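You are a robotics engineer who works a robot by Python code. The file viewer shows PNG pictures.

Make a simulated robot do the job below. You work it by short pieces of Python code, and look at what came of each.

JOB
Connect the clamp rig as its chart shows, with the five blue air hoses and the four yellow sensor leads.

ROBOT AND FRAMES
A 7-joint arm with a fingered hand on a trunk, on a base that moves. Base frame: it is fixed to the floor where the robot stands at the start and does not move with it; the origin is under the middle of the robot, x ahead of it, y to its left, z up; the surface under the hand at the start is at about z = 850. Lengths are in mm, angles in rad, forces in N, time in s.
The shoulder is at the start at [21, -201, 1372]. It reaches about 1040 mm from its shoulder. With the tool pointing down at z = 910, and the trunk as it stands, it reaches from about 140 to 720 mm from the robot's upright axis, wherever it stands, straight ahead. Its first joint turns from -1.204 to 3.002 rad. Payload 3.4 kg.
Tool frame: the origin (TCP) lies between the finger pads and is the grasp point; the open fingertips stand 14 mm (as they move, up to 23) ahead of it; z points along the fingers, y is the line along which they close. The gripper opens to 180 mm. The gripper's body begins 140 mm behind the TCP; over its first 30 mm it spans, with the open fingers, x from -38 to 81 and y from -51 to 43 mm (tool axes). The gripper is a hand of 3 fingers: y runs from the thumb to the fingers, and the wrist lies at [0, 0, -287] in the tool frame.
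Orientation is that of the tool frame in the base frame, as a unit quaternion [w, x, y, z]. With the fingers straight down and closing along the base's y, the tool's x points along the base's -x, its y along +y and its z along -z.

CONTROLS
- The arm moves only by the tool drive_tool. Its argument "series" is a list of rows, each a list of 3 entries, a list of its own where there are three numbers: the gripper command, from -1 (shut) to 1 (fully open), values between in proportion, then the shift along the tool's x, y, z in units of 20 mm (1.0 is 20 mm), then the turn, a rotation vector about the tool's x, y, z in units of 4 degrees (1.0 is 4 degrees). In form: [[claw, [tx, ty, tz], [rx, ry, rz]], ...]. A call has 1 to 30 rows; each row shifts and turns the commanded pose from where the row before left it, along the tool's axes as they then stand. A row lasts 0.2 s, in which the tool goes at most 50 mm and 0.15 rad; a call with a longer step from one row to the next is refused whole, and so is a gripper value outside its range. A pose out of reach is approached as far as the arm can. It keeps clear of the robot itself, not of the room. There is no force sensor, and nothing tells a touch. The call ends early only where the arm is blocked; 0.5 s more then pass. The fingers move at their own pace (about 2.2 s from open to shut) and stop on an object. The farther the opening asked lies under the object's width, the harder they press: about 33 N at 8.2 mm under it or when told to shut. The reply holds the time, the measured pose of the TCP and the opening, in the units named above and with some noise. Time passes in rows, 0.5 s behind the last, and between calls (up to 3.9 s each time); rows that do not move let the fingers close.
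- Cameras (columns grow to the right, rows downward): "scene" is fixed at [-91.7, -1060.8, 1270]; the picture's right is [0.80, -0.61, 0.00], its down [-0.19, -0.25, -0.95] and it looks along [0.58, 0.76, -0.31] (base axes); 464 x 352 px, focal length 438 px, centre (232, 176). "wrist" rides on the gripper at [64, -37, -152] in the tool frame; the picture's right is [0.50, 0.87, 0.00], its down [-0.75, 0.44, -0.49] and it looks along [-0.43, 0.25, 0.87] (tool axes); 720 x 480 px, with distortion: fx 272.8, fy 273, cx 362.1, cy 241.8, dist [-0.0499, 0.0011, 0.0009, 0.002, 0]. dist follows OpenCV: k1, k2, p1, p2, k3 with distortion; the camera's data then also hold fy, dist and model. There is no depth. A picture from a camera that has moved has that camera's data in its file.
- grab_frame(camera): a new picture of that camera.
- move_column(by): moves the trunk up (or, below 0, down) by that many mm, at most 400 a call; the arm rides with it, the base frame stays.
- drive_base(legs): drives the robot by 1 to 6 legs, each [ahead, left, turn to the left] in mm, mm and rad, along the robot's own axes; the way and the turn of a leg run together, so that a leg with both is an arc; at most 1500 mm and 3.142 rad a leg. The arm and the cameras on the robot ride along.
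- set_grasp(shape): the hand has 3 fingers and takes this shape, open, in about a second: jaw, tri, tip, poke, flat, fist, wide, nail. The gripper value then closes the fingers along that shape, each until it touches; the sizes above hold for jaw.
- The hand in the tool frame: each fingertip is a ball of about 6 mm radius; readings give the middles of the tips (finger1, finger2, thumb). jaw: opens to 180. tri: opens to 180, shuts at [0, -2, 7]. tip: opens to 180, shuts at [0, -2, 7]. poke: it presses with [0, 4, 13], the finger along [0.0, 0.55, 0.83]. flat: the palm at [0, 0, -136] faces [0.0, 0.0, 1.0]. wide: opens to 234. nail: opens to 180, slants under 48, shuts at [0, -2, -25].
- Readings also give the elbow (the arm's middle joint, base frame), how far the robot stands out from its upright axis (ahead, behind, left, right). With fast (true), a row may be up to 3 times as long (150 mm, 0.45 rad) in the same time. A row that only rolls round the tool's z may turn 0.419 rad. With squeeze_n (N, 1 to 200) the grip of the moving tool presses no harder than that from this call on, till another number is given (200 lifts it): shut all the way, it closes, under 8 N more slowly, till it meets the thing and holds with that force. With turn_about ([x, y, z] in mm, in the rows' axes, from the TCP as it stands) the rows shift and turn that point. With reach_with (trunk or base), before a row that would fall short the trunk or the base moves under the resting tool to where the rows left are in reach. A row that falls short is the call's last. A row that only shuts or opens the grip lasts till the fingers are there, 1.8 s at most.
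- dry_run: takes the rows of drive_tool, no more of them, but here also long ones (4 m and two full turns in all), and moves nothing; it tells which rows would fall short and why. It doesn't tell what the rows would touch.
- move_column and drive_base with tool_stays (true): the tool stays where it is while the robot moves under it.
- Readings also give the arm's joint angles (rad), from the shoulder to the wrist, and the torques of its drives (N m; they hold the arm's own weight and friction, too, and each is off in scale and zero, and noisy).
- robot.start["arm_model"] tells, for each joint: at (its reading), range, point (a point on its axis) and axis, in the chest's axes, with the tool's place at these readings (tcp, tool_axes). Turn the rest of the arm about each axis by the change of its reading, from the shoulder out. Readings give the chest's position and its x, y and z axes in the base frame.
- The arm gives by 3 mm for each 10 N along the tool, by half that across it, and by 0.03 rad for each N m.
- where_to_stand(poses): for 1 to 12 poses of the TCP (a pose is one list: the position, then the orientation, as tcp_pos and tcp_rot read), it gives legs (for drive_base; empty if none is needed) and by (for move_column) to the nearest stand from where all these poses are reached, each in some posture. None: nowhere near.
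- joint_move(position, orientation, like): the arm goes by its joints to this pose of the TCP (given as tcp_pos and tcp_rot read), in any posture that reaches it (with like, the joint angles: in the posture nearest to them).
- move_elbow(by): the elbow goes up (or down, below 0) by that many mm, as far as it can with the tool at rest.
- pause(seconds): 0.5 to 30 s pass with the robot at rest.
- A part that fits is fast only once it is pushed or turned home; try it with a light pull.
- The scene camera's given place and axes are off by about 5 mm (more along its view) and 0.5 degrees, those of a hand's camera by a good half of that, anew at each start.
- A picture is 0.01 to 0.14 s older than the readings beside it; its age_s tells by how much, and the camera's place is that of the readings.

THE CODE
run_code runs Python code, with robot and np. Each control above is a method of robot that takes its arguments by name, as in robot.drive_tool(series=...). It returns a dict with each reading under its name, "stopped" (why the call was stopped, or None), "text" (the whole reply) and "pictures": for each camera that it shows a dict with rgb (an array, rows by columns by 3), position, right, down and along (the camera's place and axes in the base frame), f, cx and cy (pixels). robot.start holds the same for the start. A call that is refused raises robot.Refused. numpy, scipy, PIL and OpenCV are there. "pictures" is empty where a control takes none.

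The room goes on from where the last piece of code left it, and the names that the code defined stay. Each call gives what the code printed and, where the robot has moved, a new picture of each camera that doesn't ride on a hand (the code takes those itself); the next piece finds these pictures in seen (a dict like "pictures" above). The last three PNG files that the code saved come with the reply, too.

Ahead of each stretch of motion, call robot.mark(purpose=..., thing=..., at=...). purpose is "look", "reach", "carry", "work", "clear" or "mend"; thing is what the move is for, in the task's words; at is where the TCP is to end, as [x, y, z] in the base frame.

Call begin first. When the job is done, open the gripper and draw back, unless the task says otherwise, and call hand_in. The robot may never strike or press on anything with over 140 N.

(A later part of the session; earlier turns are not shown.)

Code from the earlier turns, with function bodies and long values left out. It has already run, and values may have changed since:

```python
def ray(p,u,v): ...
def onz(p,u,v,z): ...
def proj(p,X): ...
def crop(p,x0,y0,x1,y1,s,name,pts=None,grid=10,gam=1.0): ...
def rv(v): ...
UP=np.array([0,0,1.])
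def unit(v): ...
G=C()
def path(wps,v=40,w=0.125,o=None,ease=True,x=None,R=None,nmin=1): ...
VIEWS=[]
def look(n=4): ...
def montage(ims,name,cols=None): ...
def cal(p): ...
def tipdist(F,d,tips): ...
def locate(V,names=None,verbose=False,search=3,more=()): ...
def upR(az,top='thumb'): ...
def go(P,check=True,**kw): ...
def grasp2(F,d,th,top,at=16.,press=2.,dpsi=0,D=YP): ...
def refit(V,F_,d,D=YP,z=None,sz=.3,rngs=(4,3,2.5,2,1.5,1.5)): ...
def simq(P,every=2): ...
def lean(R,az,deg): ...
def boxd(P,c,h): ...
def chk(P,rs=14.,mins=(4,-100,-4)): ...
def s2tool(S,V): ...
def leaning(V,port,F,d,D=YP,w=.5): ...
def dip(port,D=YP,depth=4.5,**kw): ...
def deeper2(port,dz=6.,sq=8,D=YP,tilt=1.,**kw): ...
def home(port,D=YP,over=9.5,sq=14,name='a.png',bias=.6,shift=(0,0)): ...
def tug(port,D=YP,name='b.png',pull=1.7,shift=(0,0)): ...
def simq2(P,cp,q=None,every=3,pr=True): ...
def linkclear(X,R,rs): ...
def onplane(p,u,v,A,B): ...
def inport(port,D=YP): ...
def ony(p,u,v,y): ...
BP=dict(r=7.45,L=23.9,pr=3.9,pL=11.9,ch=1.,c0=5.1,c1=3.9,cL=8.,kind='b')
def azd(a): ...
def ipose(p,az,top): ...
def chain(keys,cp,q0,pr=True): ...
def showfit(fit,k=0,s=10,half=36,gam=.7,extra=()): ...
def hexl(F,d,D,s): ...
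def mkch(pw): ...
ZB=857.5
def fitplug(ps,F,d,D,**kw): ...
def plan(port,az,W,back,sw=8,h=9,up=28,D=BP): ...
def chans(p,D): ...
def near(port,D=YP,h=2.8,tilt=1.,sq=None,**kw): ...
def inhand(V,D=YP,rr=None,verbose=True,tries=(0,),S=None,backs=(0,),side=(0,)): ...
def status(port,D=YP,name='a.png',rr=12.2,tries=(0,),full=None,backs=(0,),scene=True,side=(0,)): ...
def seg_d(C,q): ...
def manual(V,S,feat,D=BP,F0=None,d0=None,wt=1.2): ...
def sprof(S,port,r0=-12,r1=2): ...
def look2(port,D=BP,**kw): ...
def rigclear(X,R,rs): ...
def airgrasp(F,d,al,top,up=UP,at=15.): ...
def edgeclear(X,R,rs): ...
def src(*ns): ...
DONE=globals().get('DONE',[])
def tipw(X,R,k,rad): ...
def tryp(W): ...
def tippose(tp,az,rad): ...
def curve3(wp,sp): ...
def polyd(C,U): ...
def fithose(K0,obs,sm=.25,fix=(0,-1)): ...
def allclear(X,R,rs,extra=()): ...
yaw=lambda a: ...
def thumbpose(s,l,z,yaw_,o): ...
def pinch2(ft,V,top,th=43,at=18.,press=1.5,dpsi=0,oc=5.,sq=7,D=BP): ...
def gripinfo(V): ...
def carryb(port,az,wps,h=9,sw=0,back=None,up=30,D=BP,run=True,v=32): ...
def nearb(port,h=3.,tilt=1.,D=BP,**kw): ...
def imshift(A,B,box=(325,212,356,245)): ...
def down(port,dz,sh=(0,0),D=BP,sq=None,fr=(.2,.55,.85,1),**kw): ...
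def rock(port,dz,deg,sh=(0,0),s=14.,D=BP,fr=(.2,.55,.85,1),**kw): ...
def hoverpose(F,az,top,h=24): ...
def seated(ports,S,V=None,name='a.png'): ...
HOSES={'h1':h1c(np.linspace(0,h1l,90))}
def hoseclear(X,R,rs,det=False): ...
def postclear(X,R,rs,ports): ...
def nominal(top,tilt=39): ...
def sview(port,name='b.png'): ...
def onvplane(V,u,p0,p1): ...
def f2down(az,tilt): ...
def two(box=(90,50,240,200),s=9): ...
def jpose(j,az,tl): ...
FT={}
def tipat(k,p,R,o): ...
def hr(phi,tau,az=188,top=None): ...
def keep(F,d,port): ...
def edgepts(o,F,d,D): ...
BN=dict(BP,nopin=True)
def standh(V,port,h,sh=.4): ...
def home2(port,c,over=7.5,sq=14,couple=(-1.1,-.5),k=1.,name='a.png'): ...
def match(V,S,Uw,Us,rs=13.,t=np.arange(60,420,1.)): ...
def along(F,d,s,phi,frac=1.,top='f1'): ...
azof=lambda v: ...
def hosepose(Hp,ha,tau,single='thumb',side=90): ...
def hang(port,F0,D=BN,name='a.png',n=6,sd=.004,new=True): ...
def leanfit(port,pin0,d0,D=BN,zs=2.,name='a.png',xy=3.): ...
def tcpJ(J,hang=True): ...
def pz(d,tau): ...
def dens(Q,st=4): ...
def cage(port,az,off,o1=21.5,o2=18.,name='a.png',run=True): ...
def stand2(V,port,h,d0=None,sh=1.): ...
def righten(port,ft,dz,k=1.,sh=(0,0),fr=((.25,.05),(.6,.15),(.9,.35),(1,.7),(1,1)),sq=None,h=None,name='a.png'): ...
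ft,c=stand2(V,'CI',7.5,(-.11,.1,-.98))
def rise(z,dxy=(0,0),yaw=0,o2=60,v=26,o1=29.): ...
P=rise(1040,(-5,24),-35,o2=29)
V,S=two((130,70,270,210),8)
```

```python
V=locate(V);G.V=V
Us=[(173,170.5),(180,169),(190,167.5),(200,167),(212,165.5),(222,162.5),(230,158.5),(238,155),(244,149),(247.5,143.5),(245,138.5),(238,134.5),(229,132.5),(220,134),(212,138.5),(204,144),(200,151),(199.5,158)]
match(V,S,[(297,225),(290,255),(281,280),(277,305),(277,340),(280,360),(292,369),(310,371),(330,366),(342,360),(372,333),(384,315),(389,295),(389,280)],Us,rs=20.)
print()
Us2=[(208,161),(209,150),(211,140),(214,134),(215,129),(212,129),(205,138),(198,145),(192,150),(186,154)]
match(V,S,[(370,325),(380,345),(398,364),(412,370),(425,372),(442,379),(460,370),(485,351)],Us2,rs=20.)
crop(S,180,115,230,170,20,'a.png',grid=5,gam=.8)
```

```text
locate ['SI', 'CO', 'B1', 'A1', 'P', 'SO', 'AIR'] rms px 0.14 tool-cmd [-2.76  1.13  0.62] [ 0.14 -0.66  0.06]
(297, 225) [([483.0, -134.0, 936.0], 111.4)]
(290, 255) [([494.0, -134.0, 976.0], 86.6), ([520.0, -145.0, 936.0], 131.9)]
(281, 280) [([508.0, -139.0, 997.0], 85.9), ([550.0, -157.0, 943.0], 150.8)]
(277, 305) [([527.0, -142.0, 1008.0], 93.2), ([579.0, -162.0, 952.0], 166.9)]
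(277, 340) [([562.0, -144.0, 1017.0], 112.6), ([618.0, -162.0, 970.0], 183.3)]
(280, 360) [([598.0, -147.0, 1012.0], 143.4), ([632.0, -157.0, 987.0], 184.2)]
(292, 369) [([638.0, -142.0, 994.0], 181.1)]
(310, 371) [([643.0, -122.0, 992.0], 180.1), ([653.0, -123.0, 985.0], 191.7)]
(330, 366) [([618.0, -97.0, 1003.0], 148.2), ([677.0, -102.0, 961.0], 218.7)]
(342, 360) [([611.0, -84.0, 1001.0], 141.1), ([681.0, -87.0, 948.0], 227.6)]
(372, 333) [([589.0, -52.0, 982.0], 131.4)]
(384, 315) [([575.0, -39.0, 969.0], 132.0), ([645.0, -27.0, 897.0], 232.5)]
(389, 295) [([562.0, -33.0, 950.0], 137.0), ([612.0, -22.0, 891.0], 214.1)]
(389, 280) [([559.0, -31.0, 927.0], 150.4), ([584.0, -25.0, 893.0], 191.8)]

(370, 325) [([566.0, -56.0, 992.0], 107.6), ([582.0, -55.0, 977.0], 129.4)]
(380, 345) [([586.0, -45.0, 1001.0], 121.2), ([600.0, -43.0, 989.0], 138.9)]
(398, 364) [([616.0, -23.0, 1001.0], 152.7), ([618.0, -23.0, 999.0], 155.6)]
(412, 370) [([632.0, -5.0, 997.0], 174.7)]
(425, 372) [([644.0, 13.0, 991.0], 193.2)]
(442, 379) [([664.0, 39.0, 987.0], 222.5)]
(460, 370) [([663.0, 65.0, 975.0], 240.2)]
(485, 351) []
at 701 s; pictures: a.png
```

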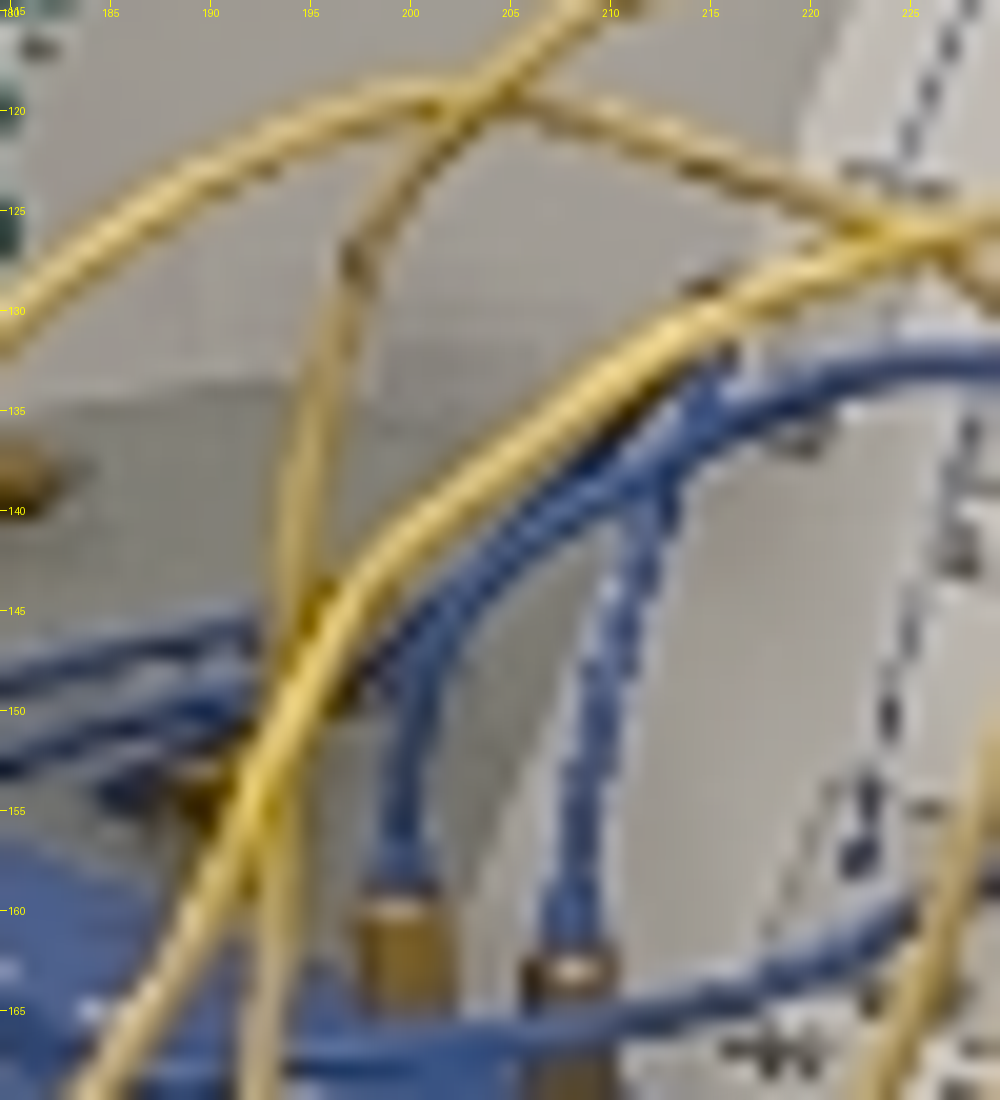

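```python
HOSES.clear()
HOSES['h1']=dens([(435,-99,929),(483,-134,936),(520,-145,936),(579,-162,952),(618,-162,970),(638,-142,994),(618,-97,1003),(589,-52,982),(575,-39,969),(562,-33,950),(559,-31,927)])
HOSES['h2']=dens([(559.5,-71,927),(562,-66,965),(566,-56,992),(586,-45,1001),(616,-23,1001),(644,13,991),(664,39,987),(665,70,972),(678,150,915),(690,238,858)])
Vo=cal(VIEWS[-1]);print(FT.keys())
for Vq in VIEWS[-30:]:
    if abs(Vq['cmd'][0][0]-371.4)<1 and abs(Vq['cmd'][0][1]-59)<1:Vo=locate(cal(Vq))
print(onz(Vo,427,401,ZB),onz(Vo,418,409,ZB),onz(Vo,433,426,ZB),onz(Vo,447,431,ZB))
crop(Vo,370,375,470,445,12,'a.png',gam=.7)
Xh,Rg=hoverpose([722,238],0,'f1',24)
Xl=Xh+[-45,0,45]
P=path([((470,70,1045),lean(upR(80,'f1'),170,10)),((570,195,1000),lean(upR(25,'f1'),180,33)),(Xl,Rg)],v=42,w=.14,o=[28,26,24])
for x,R,o in P:print(x.round(),hoseclear(x,R,o/2+6))
chk(P,19);simq(P,3)
```

```text
dict_keys(['h1n', 'h1f', 'h3n', 'h4n', 'h5n', 'h3f', 'h4f'])
locate ['SI', 'CI', 'B1', 'A1', 'P', 'SO'] rms px 0.09 tool-cmd [-1.9   2.9  -0.23] [ 0.12 -0.82 -0.01]
[671.39 242.31 857.5 ] [706.38 242.56 857.5 ] [767.3  295.59 857.5 ] [779.99 328.28 857.5 ]
[ 433.  -60. 1041.] {'h1': [111, 104, 99, 224, 265], 'h2': [140, 103, 142, 206, 274]}
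[ 439.  -31. 1043.] {'h1': [129, 119, 110, 229, 272], 'h2': [139, 103, 138, 209, 275]}
[ 445.   -3. 1044.] {'h1': [147, 122, 126, 234, 282], 'h2': [142, 106, 138, 213, 279]}
[ 452.   23. 1045.] {'h1': [150, 125, 144, 239, 295], 'h2': [149, 112, 143, 218, 284]}
[ 461.   47. 1045.] {'h1': [156, 130, 152, 245, 307], 'h2': [157, 121, 150, 225, 291]}
[ 469.   68. 1045.] {'h1': [164, 137, 158, 251, 313], 'h2': [167, 129, 159, 232, 300]}
[ 479.   88. 1044.] {'h1': [172, 145, 165, 254, 318], 'h2': [176, 137, 169, 236, 306]}
[ 489.  106. 1041.] {'h1': [181, 151, 173, 256, 322], 'h2': [178, 144, 179, 238, 310]}
[ 500.  124. 1037.] {'h1': [190, 156, 181, 256, 325], 'h2': [170, 150, 187, 240, 314]}
[ 513.  140. 1031.] {'h1': [198, 160, 190, 255, 328], 'h2': [161, 152, 178, 240, 318]}
[ 526.  155. 1024.] {'h1': [207, 165, 200, 254, 329], 'h2': [153, 144, 169, 240, 311]}
[ 541.  170. 1016.] {'h1': [216, 171, 210, 253, 331], 'h2': [144, 135, 159, 241, 304]}
[ 556.  184. 1007.] {'h1': [226, 178, 222, 252, 334], 'h2': [134, 126, 148, 240, 296]}
[573. 198. 998.] {'h1': [236, 186, 235, 252, 336], 'h2': [124, 116, 136, 234, 287]}
[594. 210. 984.] {'h1': [248, 192, 249, 245, 333], 'h2': [110, 102, 119, 219, 275]}
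[618. 222. 966.] {'h1': [261, 196, 264, 239, 329], 'h2': [92, 81, 97, 200, 257]}
[645. 233. 946.] {'h1': [276, 204, 282, 236, 326], 'h2': [72, 57, 73, 179, 235]}
[659. 238. 935.] {'h1': [277, 211, 292, 236, 326], 'h2': [64, 45, 61, 168, 224]}
rows 18 min clearance chart/rig/table [108.44 103.74  66.13] [17 16 17]
every row is in reach
0 [ 1.67  1.39 -1.96  1.81  1.53 -1.28 -0.59] 0.0 0.0 [  81. -115. 1430.] [ 432.  -63. 1328.]
3 [ 1.62  1.36 -1.92  2.01  1.38 -1.21  0.07] 0.0 0.0 [  93. -112. 1427.] [ 422.   22. 1330.]
6 [ 1.54  1.29 -1.88  2.1   1.2  -1.15  0.67] 0.0 0.0 [ 118. -103. 1419.] [ 417.   90. 1325.]
9 [ 1.41  1.24 -1.84  2.13  0.96 -1.02  1.23] 0.0 0.0 [ 135.  -95. 1399.] [ 408.  130. 1298.]
12 [ 1.22  1.11 -1.76  2.07  0.62 -0.99  1.81] 0.0 0.0 [ 166.  -73. 1359.] [ 410.  180. 1254.]
15 [ 0.98  0.94 -1.63  1.85  0.27 -0.91  2.31] 0.0 0.0 [ 190.  -34. 1291.] [ 429.  218. 1182.]
17 [ 0.84  0.81 -1.52  1.65  0.08 -0.84  2.53] 0.0 0.0 [ 197.    1. 1242.] [ 448.  238. 1131.]
at 701 s; pictures: scene, a.png
```

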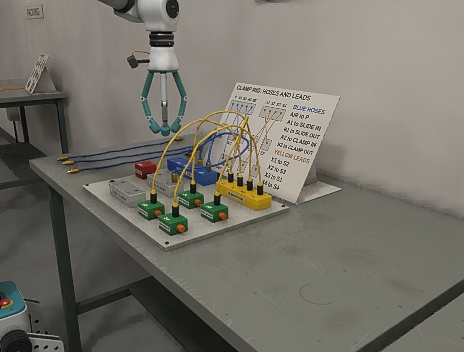

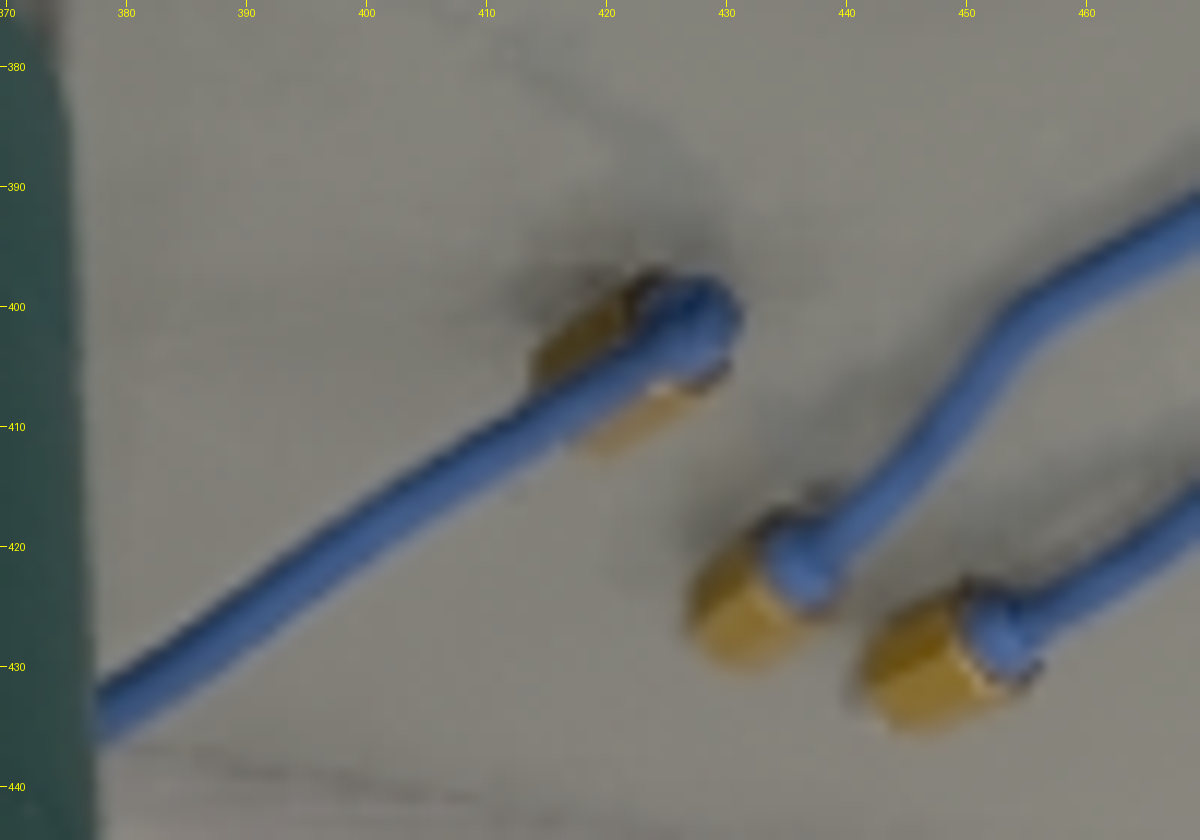

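```python
G.thing='second blue air hose';G.top='f1'
Xh,Rg=hoverpose([703,242],0,'f1',24);Xl=Xh+[-28,0,30]
P=path([((470,70,1045),lean(upR(80,'f1'),170,10)),((570,195,995),lean(upR(25,'f1'),180,33)),(Xl,Rg)],v=42,w=.14,o=[28,26,24])
robot.mark(purpose='reach',thing=G.thing,at=(Xh-UP*24).tolist())
go(P)
V,S=two((160,100,240,180),12)
```

```text
t 705.9 stop None tcp [656.3 243.2 923. ] err [-0.23  1.2   3.24] rot err [ 0.13 -0.42  0.31] open 24.7
  tips [[16.6, 10.5, 6.9], [-15.9, 10.0, 6.6], [0.6, -18.9, 8.1]] q [0.96, 0.806, -1.719, 1.632, 0.031, -0.822, 2.698]
at 706 s; pictures: scene, a.png, b.png
```

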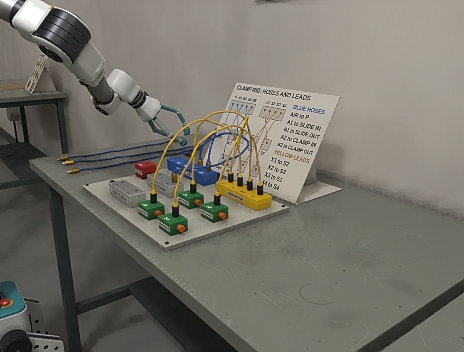

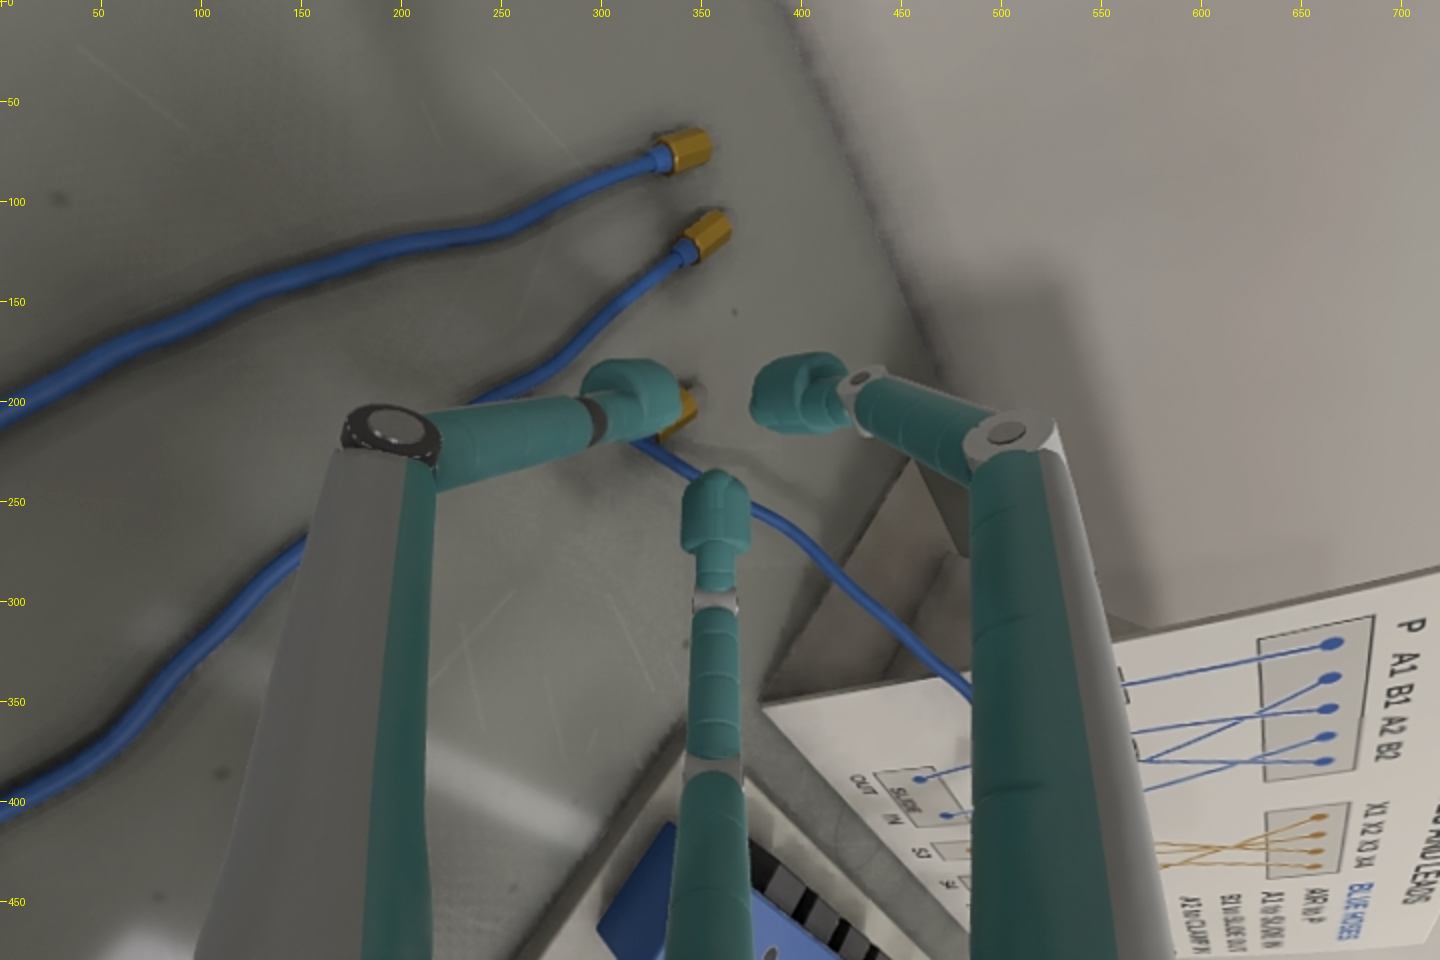

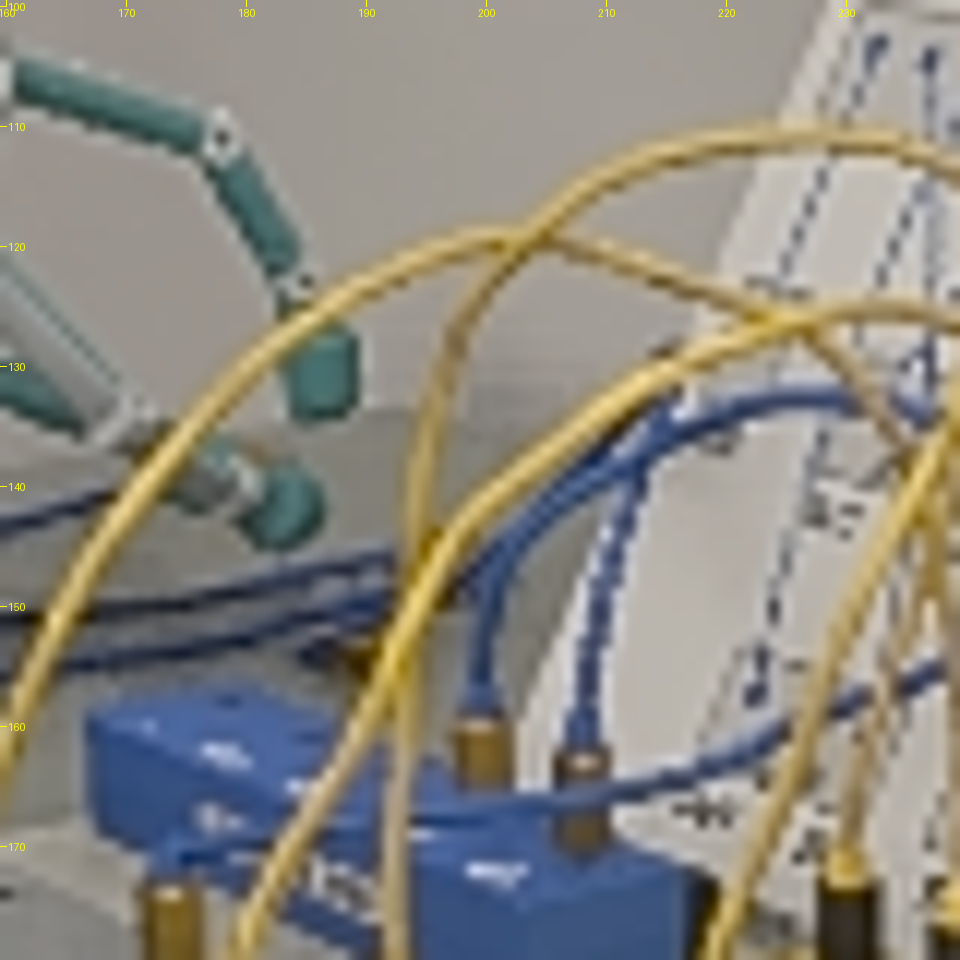

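```python
ft=refit([V,Vo],np.array([703,242,ZB]),azd(0),BP,ZB);FT['h2f']=ft
montage([showfit(ft,s=10,half=36),showfit(ft,1,s=20,half=18)],'a.png');J=ft['F']-ft['d']*31.7;print(J)
Uo=np.array([(427,401),(420,405.5),(410,411),(400,417.5),(390,426),(378,435)],float)
for u in[(320,220),(330,225),(340,231),(348,237),(376,253),(395,265),(420,292),(450,319),(483,347)]:
    d=ray(V,*u);t=np.arange(150,400,.25);Qq=np.array(V['position'])+t[:,None]*d;e=np.abs(polyd(Uo,proj(Vo,Qq)));j=e.argmin();print(u,Qq[j].round(1),(Qq[j]-J).round(),round(e[j],2),proj(S,Qq[j]).round(1))
```

```text
F [696.9  237.53 859.94] az -7.2 dz 0.01 sd [0.15 0.11 0.15 0.01 0.01] rms 0.39 [39, 69]
[665.44 241.48 859.64]
(320, 220) [668.2 238.6 860.4] [ 3. -3.  1.] 0.02 [[185.1 153.7]]
(330, 225) [670.5 231.4 865.4] [  5. -10.   6.] 0.08 [[186.7 152.6]]
(340, 231) [672.4 223.3 870. ] [  7. -18.  10.] 0.07 [[188.3 151.8]]
(348, 237) [673.  216.4 874.4] [  8. -25.  15.] 0.03 [[189.4 150.9]]
(376, 253) [677.5 195.4 889.8] [ 12. -46.  30.] 0.08 [[193.6 147.7]]
(395, 265) [679.  181.7 901.6] [ 14. -60.  42.] 0.03 [[196.  145.1]]
(420, 292) [672.1 161.2 920.6] [  7. -80.  61.] 8.75 [[197.3 141.1]]
(450, 319) [665.9 143.7 943.1] [  0. -98.  83.] 30.92 [[198.4 135.8]]
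(483, 347) [658.7 130.8 966.9] [  -7. -111.  107.] 55.35 [[198.5 129.7]]
at 706 s; pictures: a.png
```

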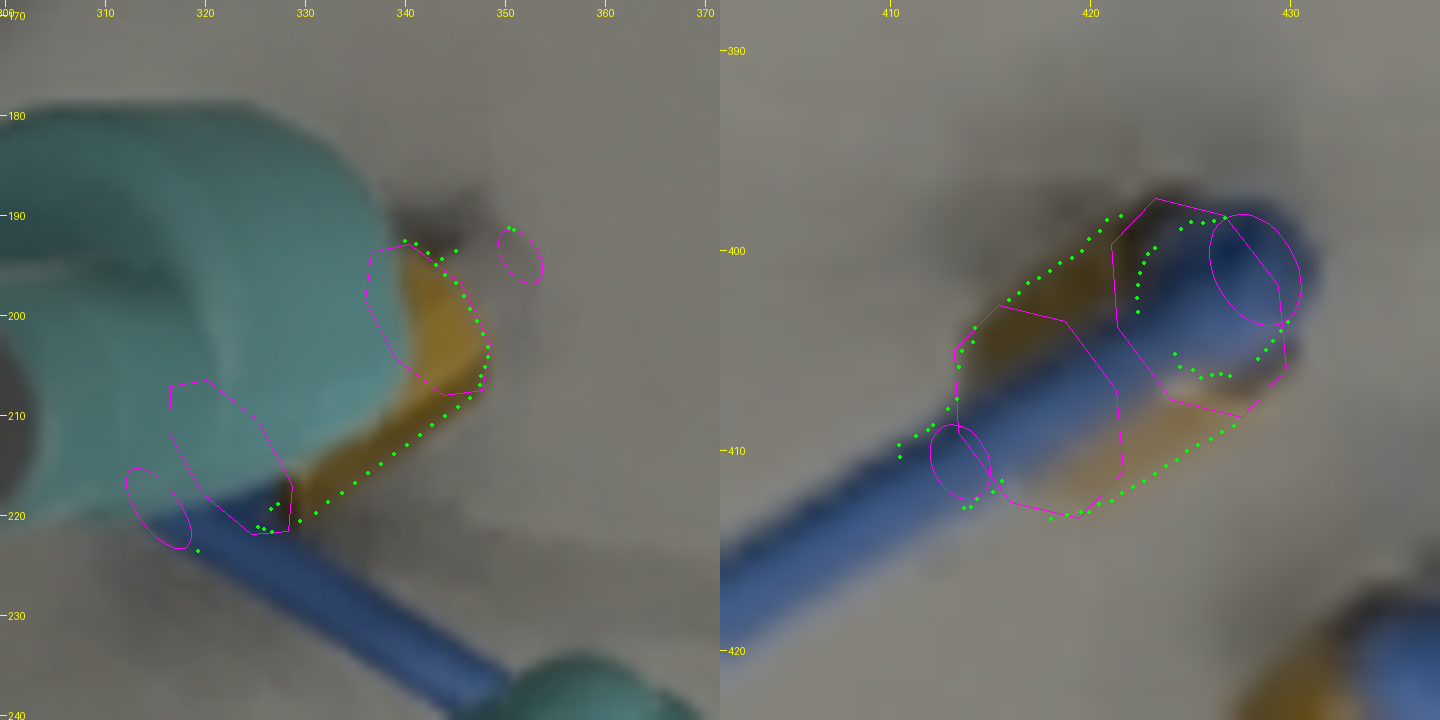

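```python
V2a=V
ft=refit(V,ft['F']+[2.5,-.6,-2.4],ft['d'],BP,ZB);off=V['tool'][0]-G.x;print(off)
d_=azd(-6)
Xg,Rg=grasp2(ft['F'],d_,43,'f1',18,1.5,0,BP);XA=Xg-off+UP*9-d_*19
P=path([(XA+UP*16-d_*2,Rg),(XA,Rg)],v=16,o=30)
chk(P,21);go(P)
V=locate(cal(look(6)));G.V=V
ft=refit(V,ft['F'],ft['d'],BP,ZB);f2_=refit([V,V2a],ft['F'],ft['d'],BP,ZB,sz=5)
montage([showfit(ft,s=8,half=45),showfit(f2_,1,s=10,half=36)],'a.png')
```

```text
F [698.61 236.72 857.49] az -6.4 dz 0.00 sd [0.28 0.19 0.3  0.01 0.02] rms 0.19 [36]
[-0.79  1.12  3.87]
rows 5 min clearance chart/rig/table [104.64  94.35   1.53] [4 4 4]
every row is in reach
t 707.3 stop None tcp [661.4 240.  872.5] err [-0.73  0.48  1.62] rot err [ 0.24 -0.33 -0.06] open 29.5
  tips [[18.1, 10.7, 6.8], [-17.8, 11.3, 6.6], [-0.7, -22.0, 7.8]] q [0.777, 0.693, -1.529, 1.475, -0.031, -0.862, 2.686]
locate [] rms px 0.00 tool-cmd [-1.65 -0.7   3.35] [ 0.21 -0.2  -0.06]
F [697.83 235.55 857.41] az -7.2 dz -0.01 sd [0.3  0.19 0.3  0.01 0.01] rms 0.23 [68]
F [697.1  236.44 858.44] az -6.9 dz -0.01 sd [0.52 0.32 0.68 0.01 0.01] rms 0.45 [71, 40]
at 707 s; pictures: scene, a.png
```

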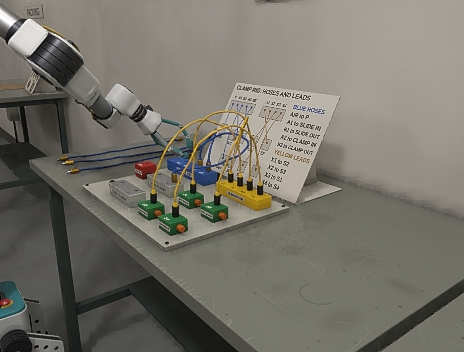

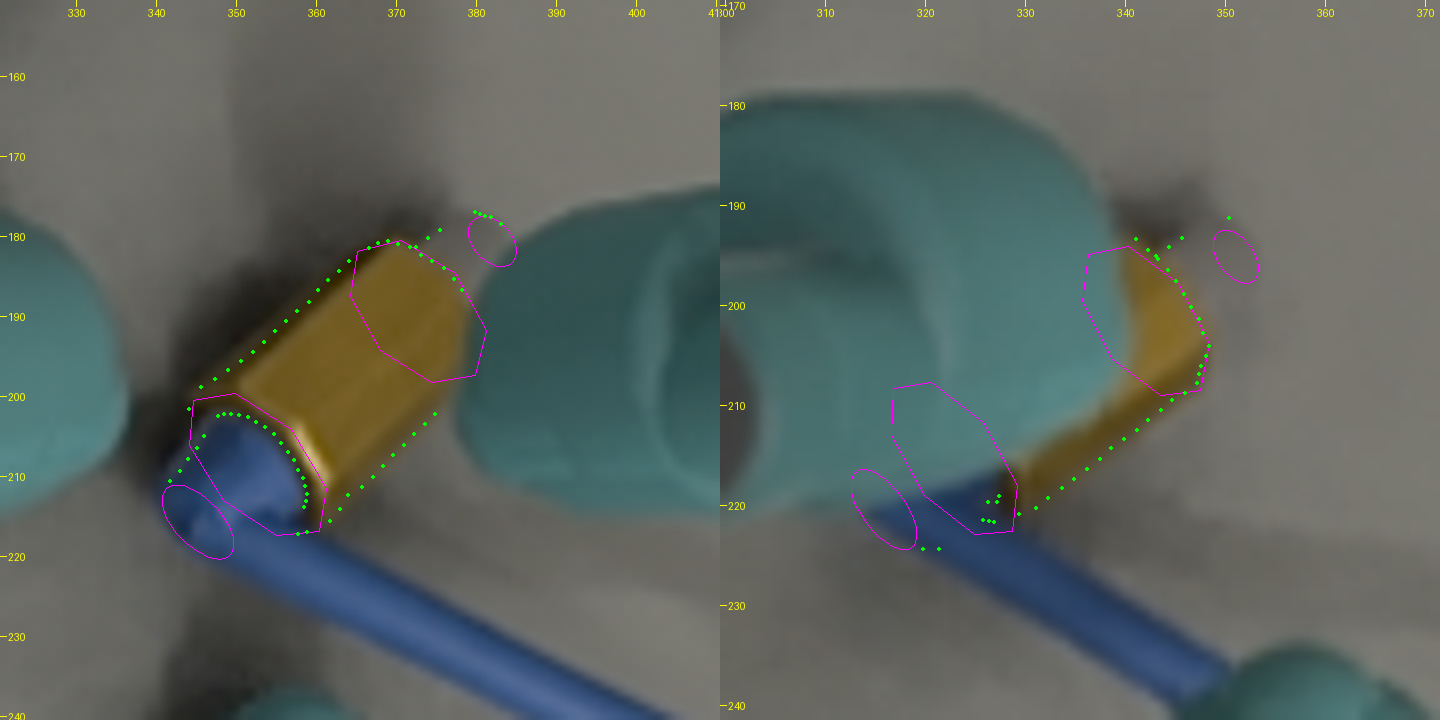

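```python
off=V['tool'][0]-G.x;d_=azd(-7);Fh=np.array([697.6,235.7,ZB])
Xg,Rg=grasp2(Fh,d_,43,'f1',18,1.5,0,BP);XB=Xg-off+UP*4.3
go([(XB-d_*15+UP*1,Rg,30),(XB-d_*9,Rg,30),(XB-d_*3,Rg,30),(XB,Rg,30)])
V=locate(cal(look(6)));G.V=V
ft=refit(V,Fh,d_,BP,ZB);showfit(ft,s=9,half=50).save('a.png')
x,R=V['tool']
for k,t in zip(('f1','f2','thumb'),V['tips']):print(k,(x+R@t-ft['F']).round(1))
```

```text
t 708.7 stop None tcp [681.  238.7 870.4] err [0.09 0.05 3.7 ] rot err [ 0.3  -0.27  0.18] open 31.2
  tips [[18.1, 10.7, 6.8], [-17.8, 11.3, 6.6], [0.1, -21.5, 6.9]] q [0.747, 0.641, -1.454, 1.391, -0.024, -0.84, 2.628]
locate [] rms px 0.00 tool-cmd [-1.39 -0.69  4.11] [ 0.26 -0.38  0.01]
F [698.34 234.65 857.29] az -7.0 dz -0.00 sd [0.3  0.23 0.37 0.01 0.01] rms 0.38 [79]
f1 [ 0.3  0.7 24.4]
f2 [-22.8 -15.    1.8]
thumb [-18.7  22.2   1.1]
at 709 s; pictures: scene, a.png
```

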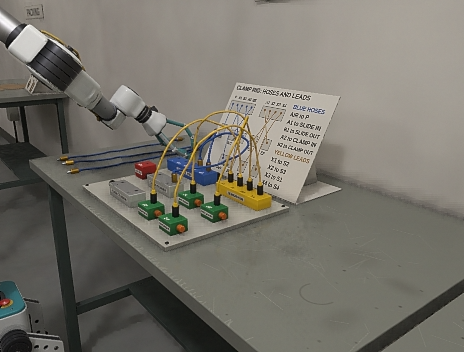

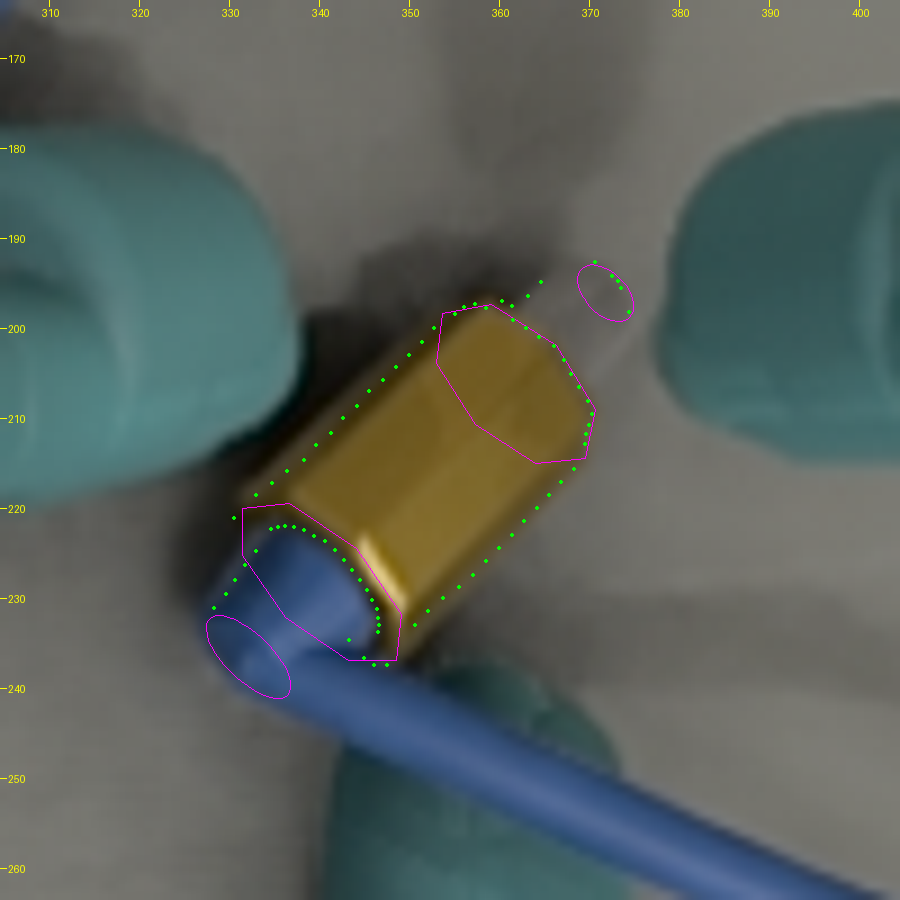

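```python
def finish_pinch(ft,V,d_,top,at=17.5,press=1.7,o1=21.,sq=7,name='a.png'):
    off=V['tool'][0]-G.x;Xg,Rg=grasp2(ft['F']*[1,1,0]+[0,0,ZB],d_,43,top,at,press,0,BP);Xg=Xg-off;print('move',Xg-G.x)
    go([((G.x+Xg)/2,Rg,o1+2),(Xg,Rg,o1),(Xg,Rg,o1),(Xg,Rg,5.)],squeeze_n=sq);G.top=top
    x=Xg+off+UP*press*.3;G.F=(ft['F']-x)@Rg;G.d=unit(d_)@Rg
    V=locate(cal(look(6)));f=inhand(V,BP,side=(0,-6,6));G.F,G.d=f['F'],f['d'];G.V,G.ft=V,f;gripinfo(V);showfit(G.ft,s=10,half=45).save(name);return V
V=finish_pinch(ft,V,azd(-7),'f1',o1=22)
```

```text
move [ 0.98 -1.12 -5.26]
t 710.1 stop None tcp [681.1 239.8 867.6] err [-0.79  2.27  6.15] rot err [ 0.23 -0.69 -0.05] open 17.4
  tips [[6.4, 5.5, 5.2], [-9.8, 7.2, 6.4], [-0.6, -13.0, 6.1]] q [0.742, 0.634, -1.45, 1.374, -0.035, -0.826, 2.634]
locate [] rms px 0.00 tool-cmd [-1.42  0.69  6.07] [ 0.24 -0.58  0.09]
F [ 6.83  5.64 22.43] d [0.67 0.38 0.64] tilt 50.2 rms 0.23 [28] [-11.37 -20.74 -22.54] [12.96 10.28 12.71]
tip radii [ 8.4 12.2 13. ] plug at tip plane: along top -9.8 side 1.5
at 710 s; pictures: scene, a.png
```

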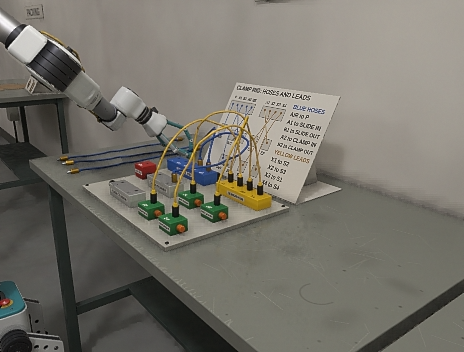

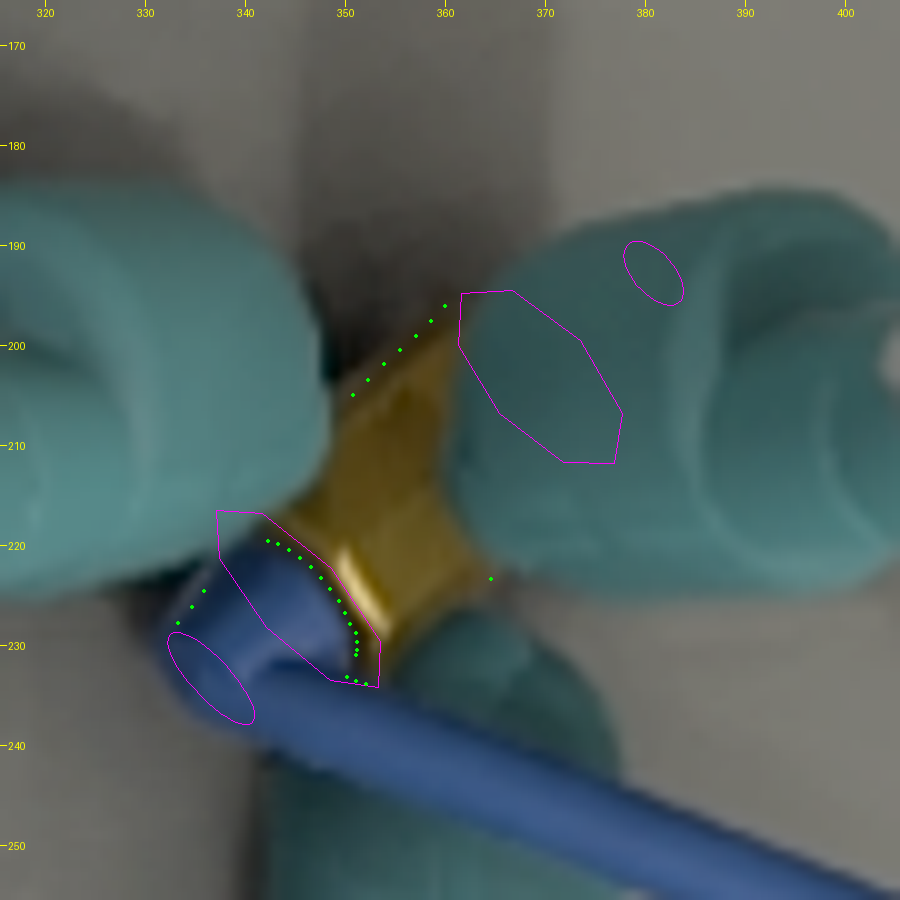

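```python
x,R=V['tool']
for sz in(.3,3):
    fl=refit(V,ft['F']+[0,0,0],azd(-7),BN,ZB,sz=sz)
    print([(x+R@t-fl['F']).round(1) for t in V['tips']],tipdist((fl['F']-x)@R,fl['d']@R,V['tips'])[:2])
print('tcp z',x[2],'prev',VIEWS[-2]['meas'][0],VIEWS[-1]['meas'][0])
showfit(fl,s=10,half=45).save('a.png')
for Vq in VIEWS[-60:]:
    if np.linalg.norm(Vq['cmd'][0]-[325.3,216.2,867.4])<2:crop(Vq,315,170,405,260,10,'b.png',gam=.7);print(Vq['tips'])
```

```text
F [703.14 233.52 857.49] az -6.9 dz 0.12 sd [0.49 0.22 0.3  0.01 0.03] rms 0.44 [28]
[array([-13.5,   2. ,  12.6]), array([-22.6,  -6.5,   2. ]), array([-21.6,  15.7,   0.8])] (array([-11.98, -21.23, -23.04]), array([14.2 , 10.29, 13.44]))
F [703.28 233.42 857.27] az -6.9 dz 0.12 sd [0.84 0.8  1.85 0.01 0.04] rms 0.44 [28]
[array([-13.6,   2.1,  12.8]), array([-22.7,  -6.4,   2.3]), array([-21.7,  15.8,   1. ])] (array([-12.09, -21.35, -23.16]), array([14.45, 10.32, 13.61]))
tcp z 867.5125683376676 prev [681.  238.7 870.4] [681.1 239.8 867.6]
[[  9.1   5.1   6.8]
 [-12.6   8.5   6.7]
 [ -0.2 -12.9   7. ]]
at 710 s; pictures: a.png, b.png
```

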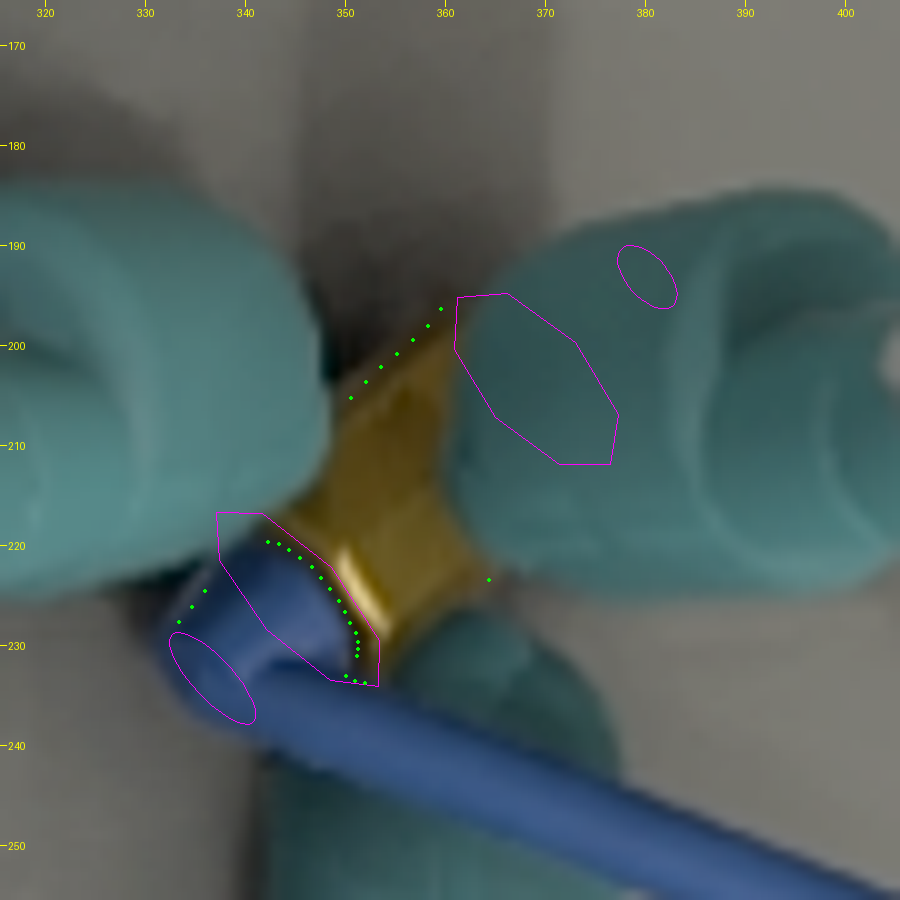

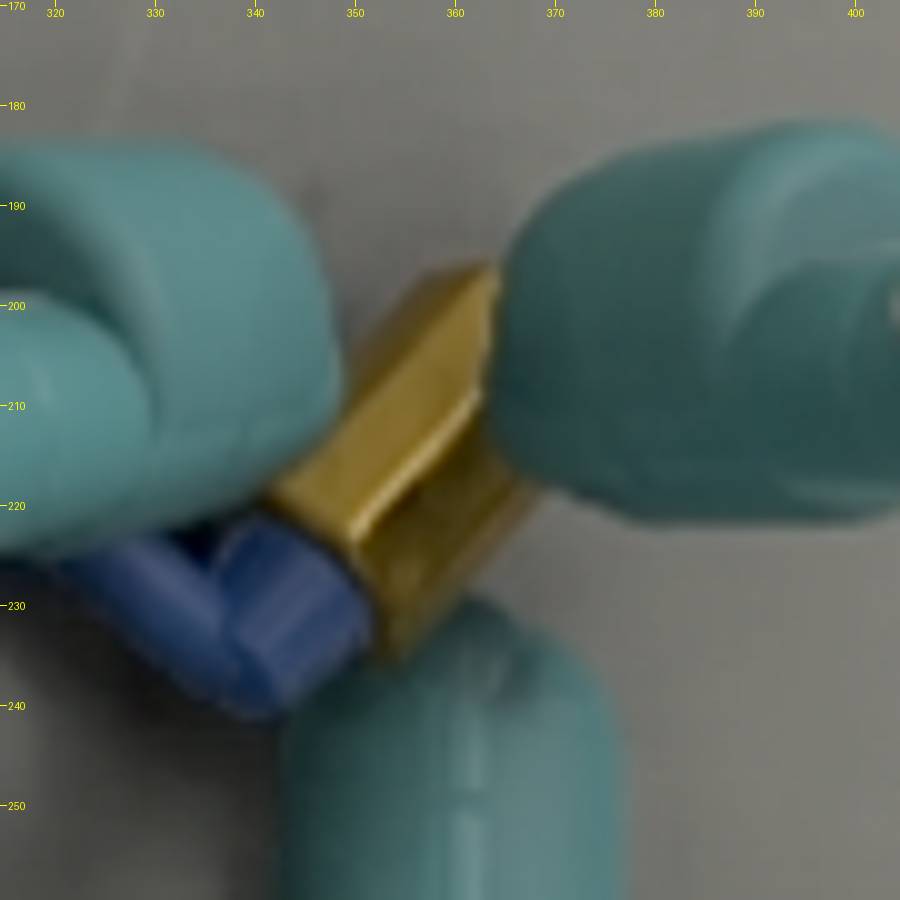

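```python
X0=G.x.copy();d_=azd(-7);X1=X0+d_*3.2+[0,-.6,0]
go([(X0+UP*2,G.R,27.),(X1+UP*2,G.R,27.)])
V=locate(cal(look(6)));G.V=V
ft=refit(V,np.array([700.5,234.3,ZB]),d_,BP,ZB);showfit(ft,s=9,half=50).save('a.png')
x,R=V['tool']
for k,t in zip(('f1','f2','thumb'),V['tips']):print(k,(x+R@t-ft['F']).round(1))
```

```text
t 711.1 stop None tcp [684.8 236.4 868.9] err [-0.26 -0.14  5.45] rot err [ 0.23 -0.69 -0.05] open 26.3
  tips [[16.6, 9.4, 7.6], [-16.1, 10.1, 7.2], [-0.5, -17.9, 7.5]] q [0.745, 0.634, -1.449, 1.37, -0.024, -0.826, 2.625]
locate [] rms px 0.00 tool-cmd [-1.28 -0.18  6.05] [ 0.32 -0.43 -0.02]
F [702.21 232.66 857.27] az -8.9 dz -0.01 sd [0.32 0.24 0.39 0.01 0.01] rms 0.35 [73]
f1 [-0.   1.5 21.1]
f2 [-21.2 -12.8   0.7]
thumb [-17.4  19.    0.3]
at 711 s; pictures: scene, a.png
```

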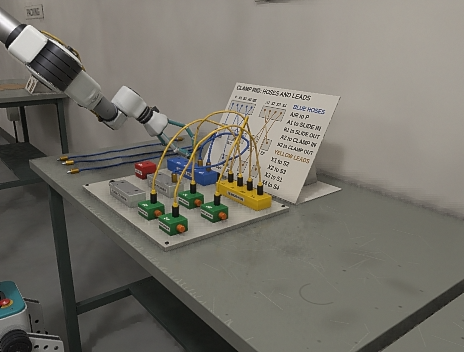

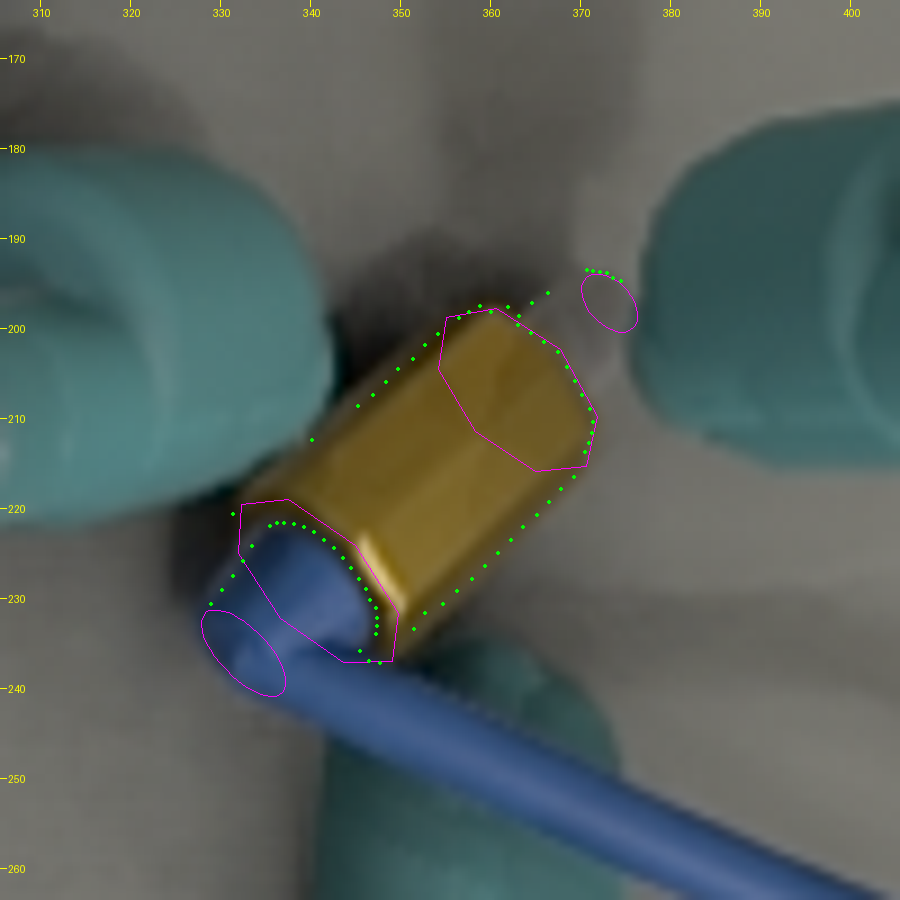

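```python
X0=G.x.copy();d_=azd(-8);X1=X0+d_*3.+[0,-.2,0];Rg=rv(UP*np.radians(-1.5))@G.R
go([(X1,Rg,27.),(X1-UP*2,Rg,22.),(X1-UP*4,Rg,22.),(X1-UP*4,Rg,5.)],squeeze_n=7)
V=locate(cal(look(6)));G.V=V;x,R=V['tool']
G.F=(ft['F']+d_*1.5-x)@R;G.d=d_@R
f=inhand(V,BP,side=(0,-6,6),backs=(0,2,-2));G.F,G.d=f['F'],f['d'];G.ft=f;gripinfo(V);showfit(G.ft,s=10,half=45).save('a.png');print(x)
```

```text
t 712.6 stop None tcp [687.2 237.1 866.1] err [-0.83  1.17  6.65] rot err [ 0.45 -0.89  0.07] open 18.6
  tips [[8.2, 5.5, 4.8], [-10.3, 7.9, 5.1], [0.7, -13.5, 6.8]] q [0.74, 0.611, -1.436, 1.344, -0.035, -0.838, 2.644]
locate [] rms px 0.00 tool-cmd [-1.71  1.58  7.22] [ 0.46 -0.86 -0.  ]
F [ 5.27  5.84 19.99] d [0.63 0.41 0.66] tilt 48.8 rms 0.25 [29] [ -8.28 -18.81 -19.46] [13.07 10.7  13.79]
tip radii [ 9.9 13.  13.5] plug at tip plane: along top -7.4 side 1.7
[686.32 237.5  866.67]
at 713 s; pictures: scene, a.png
```

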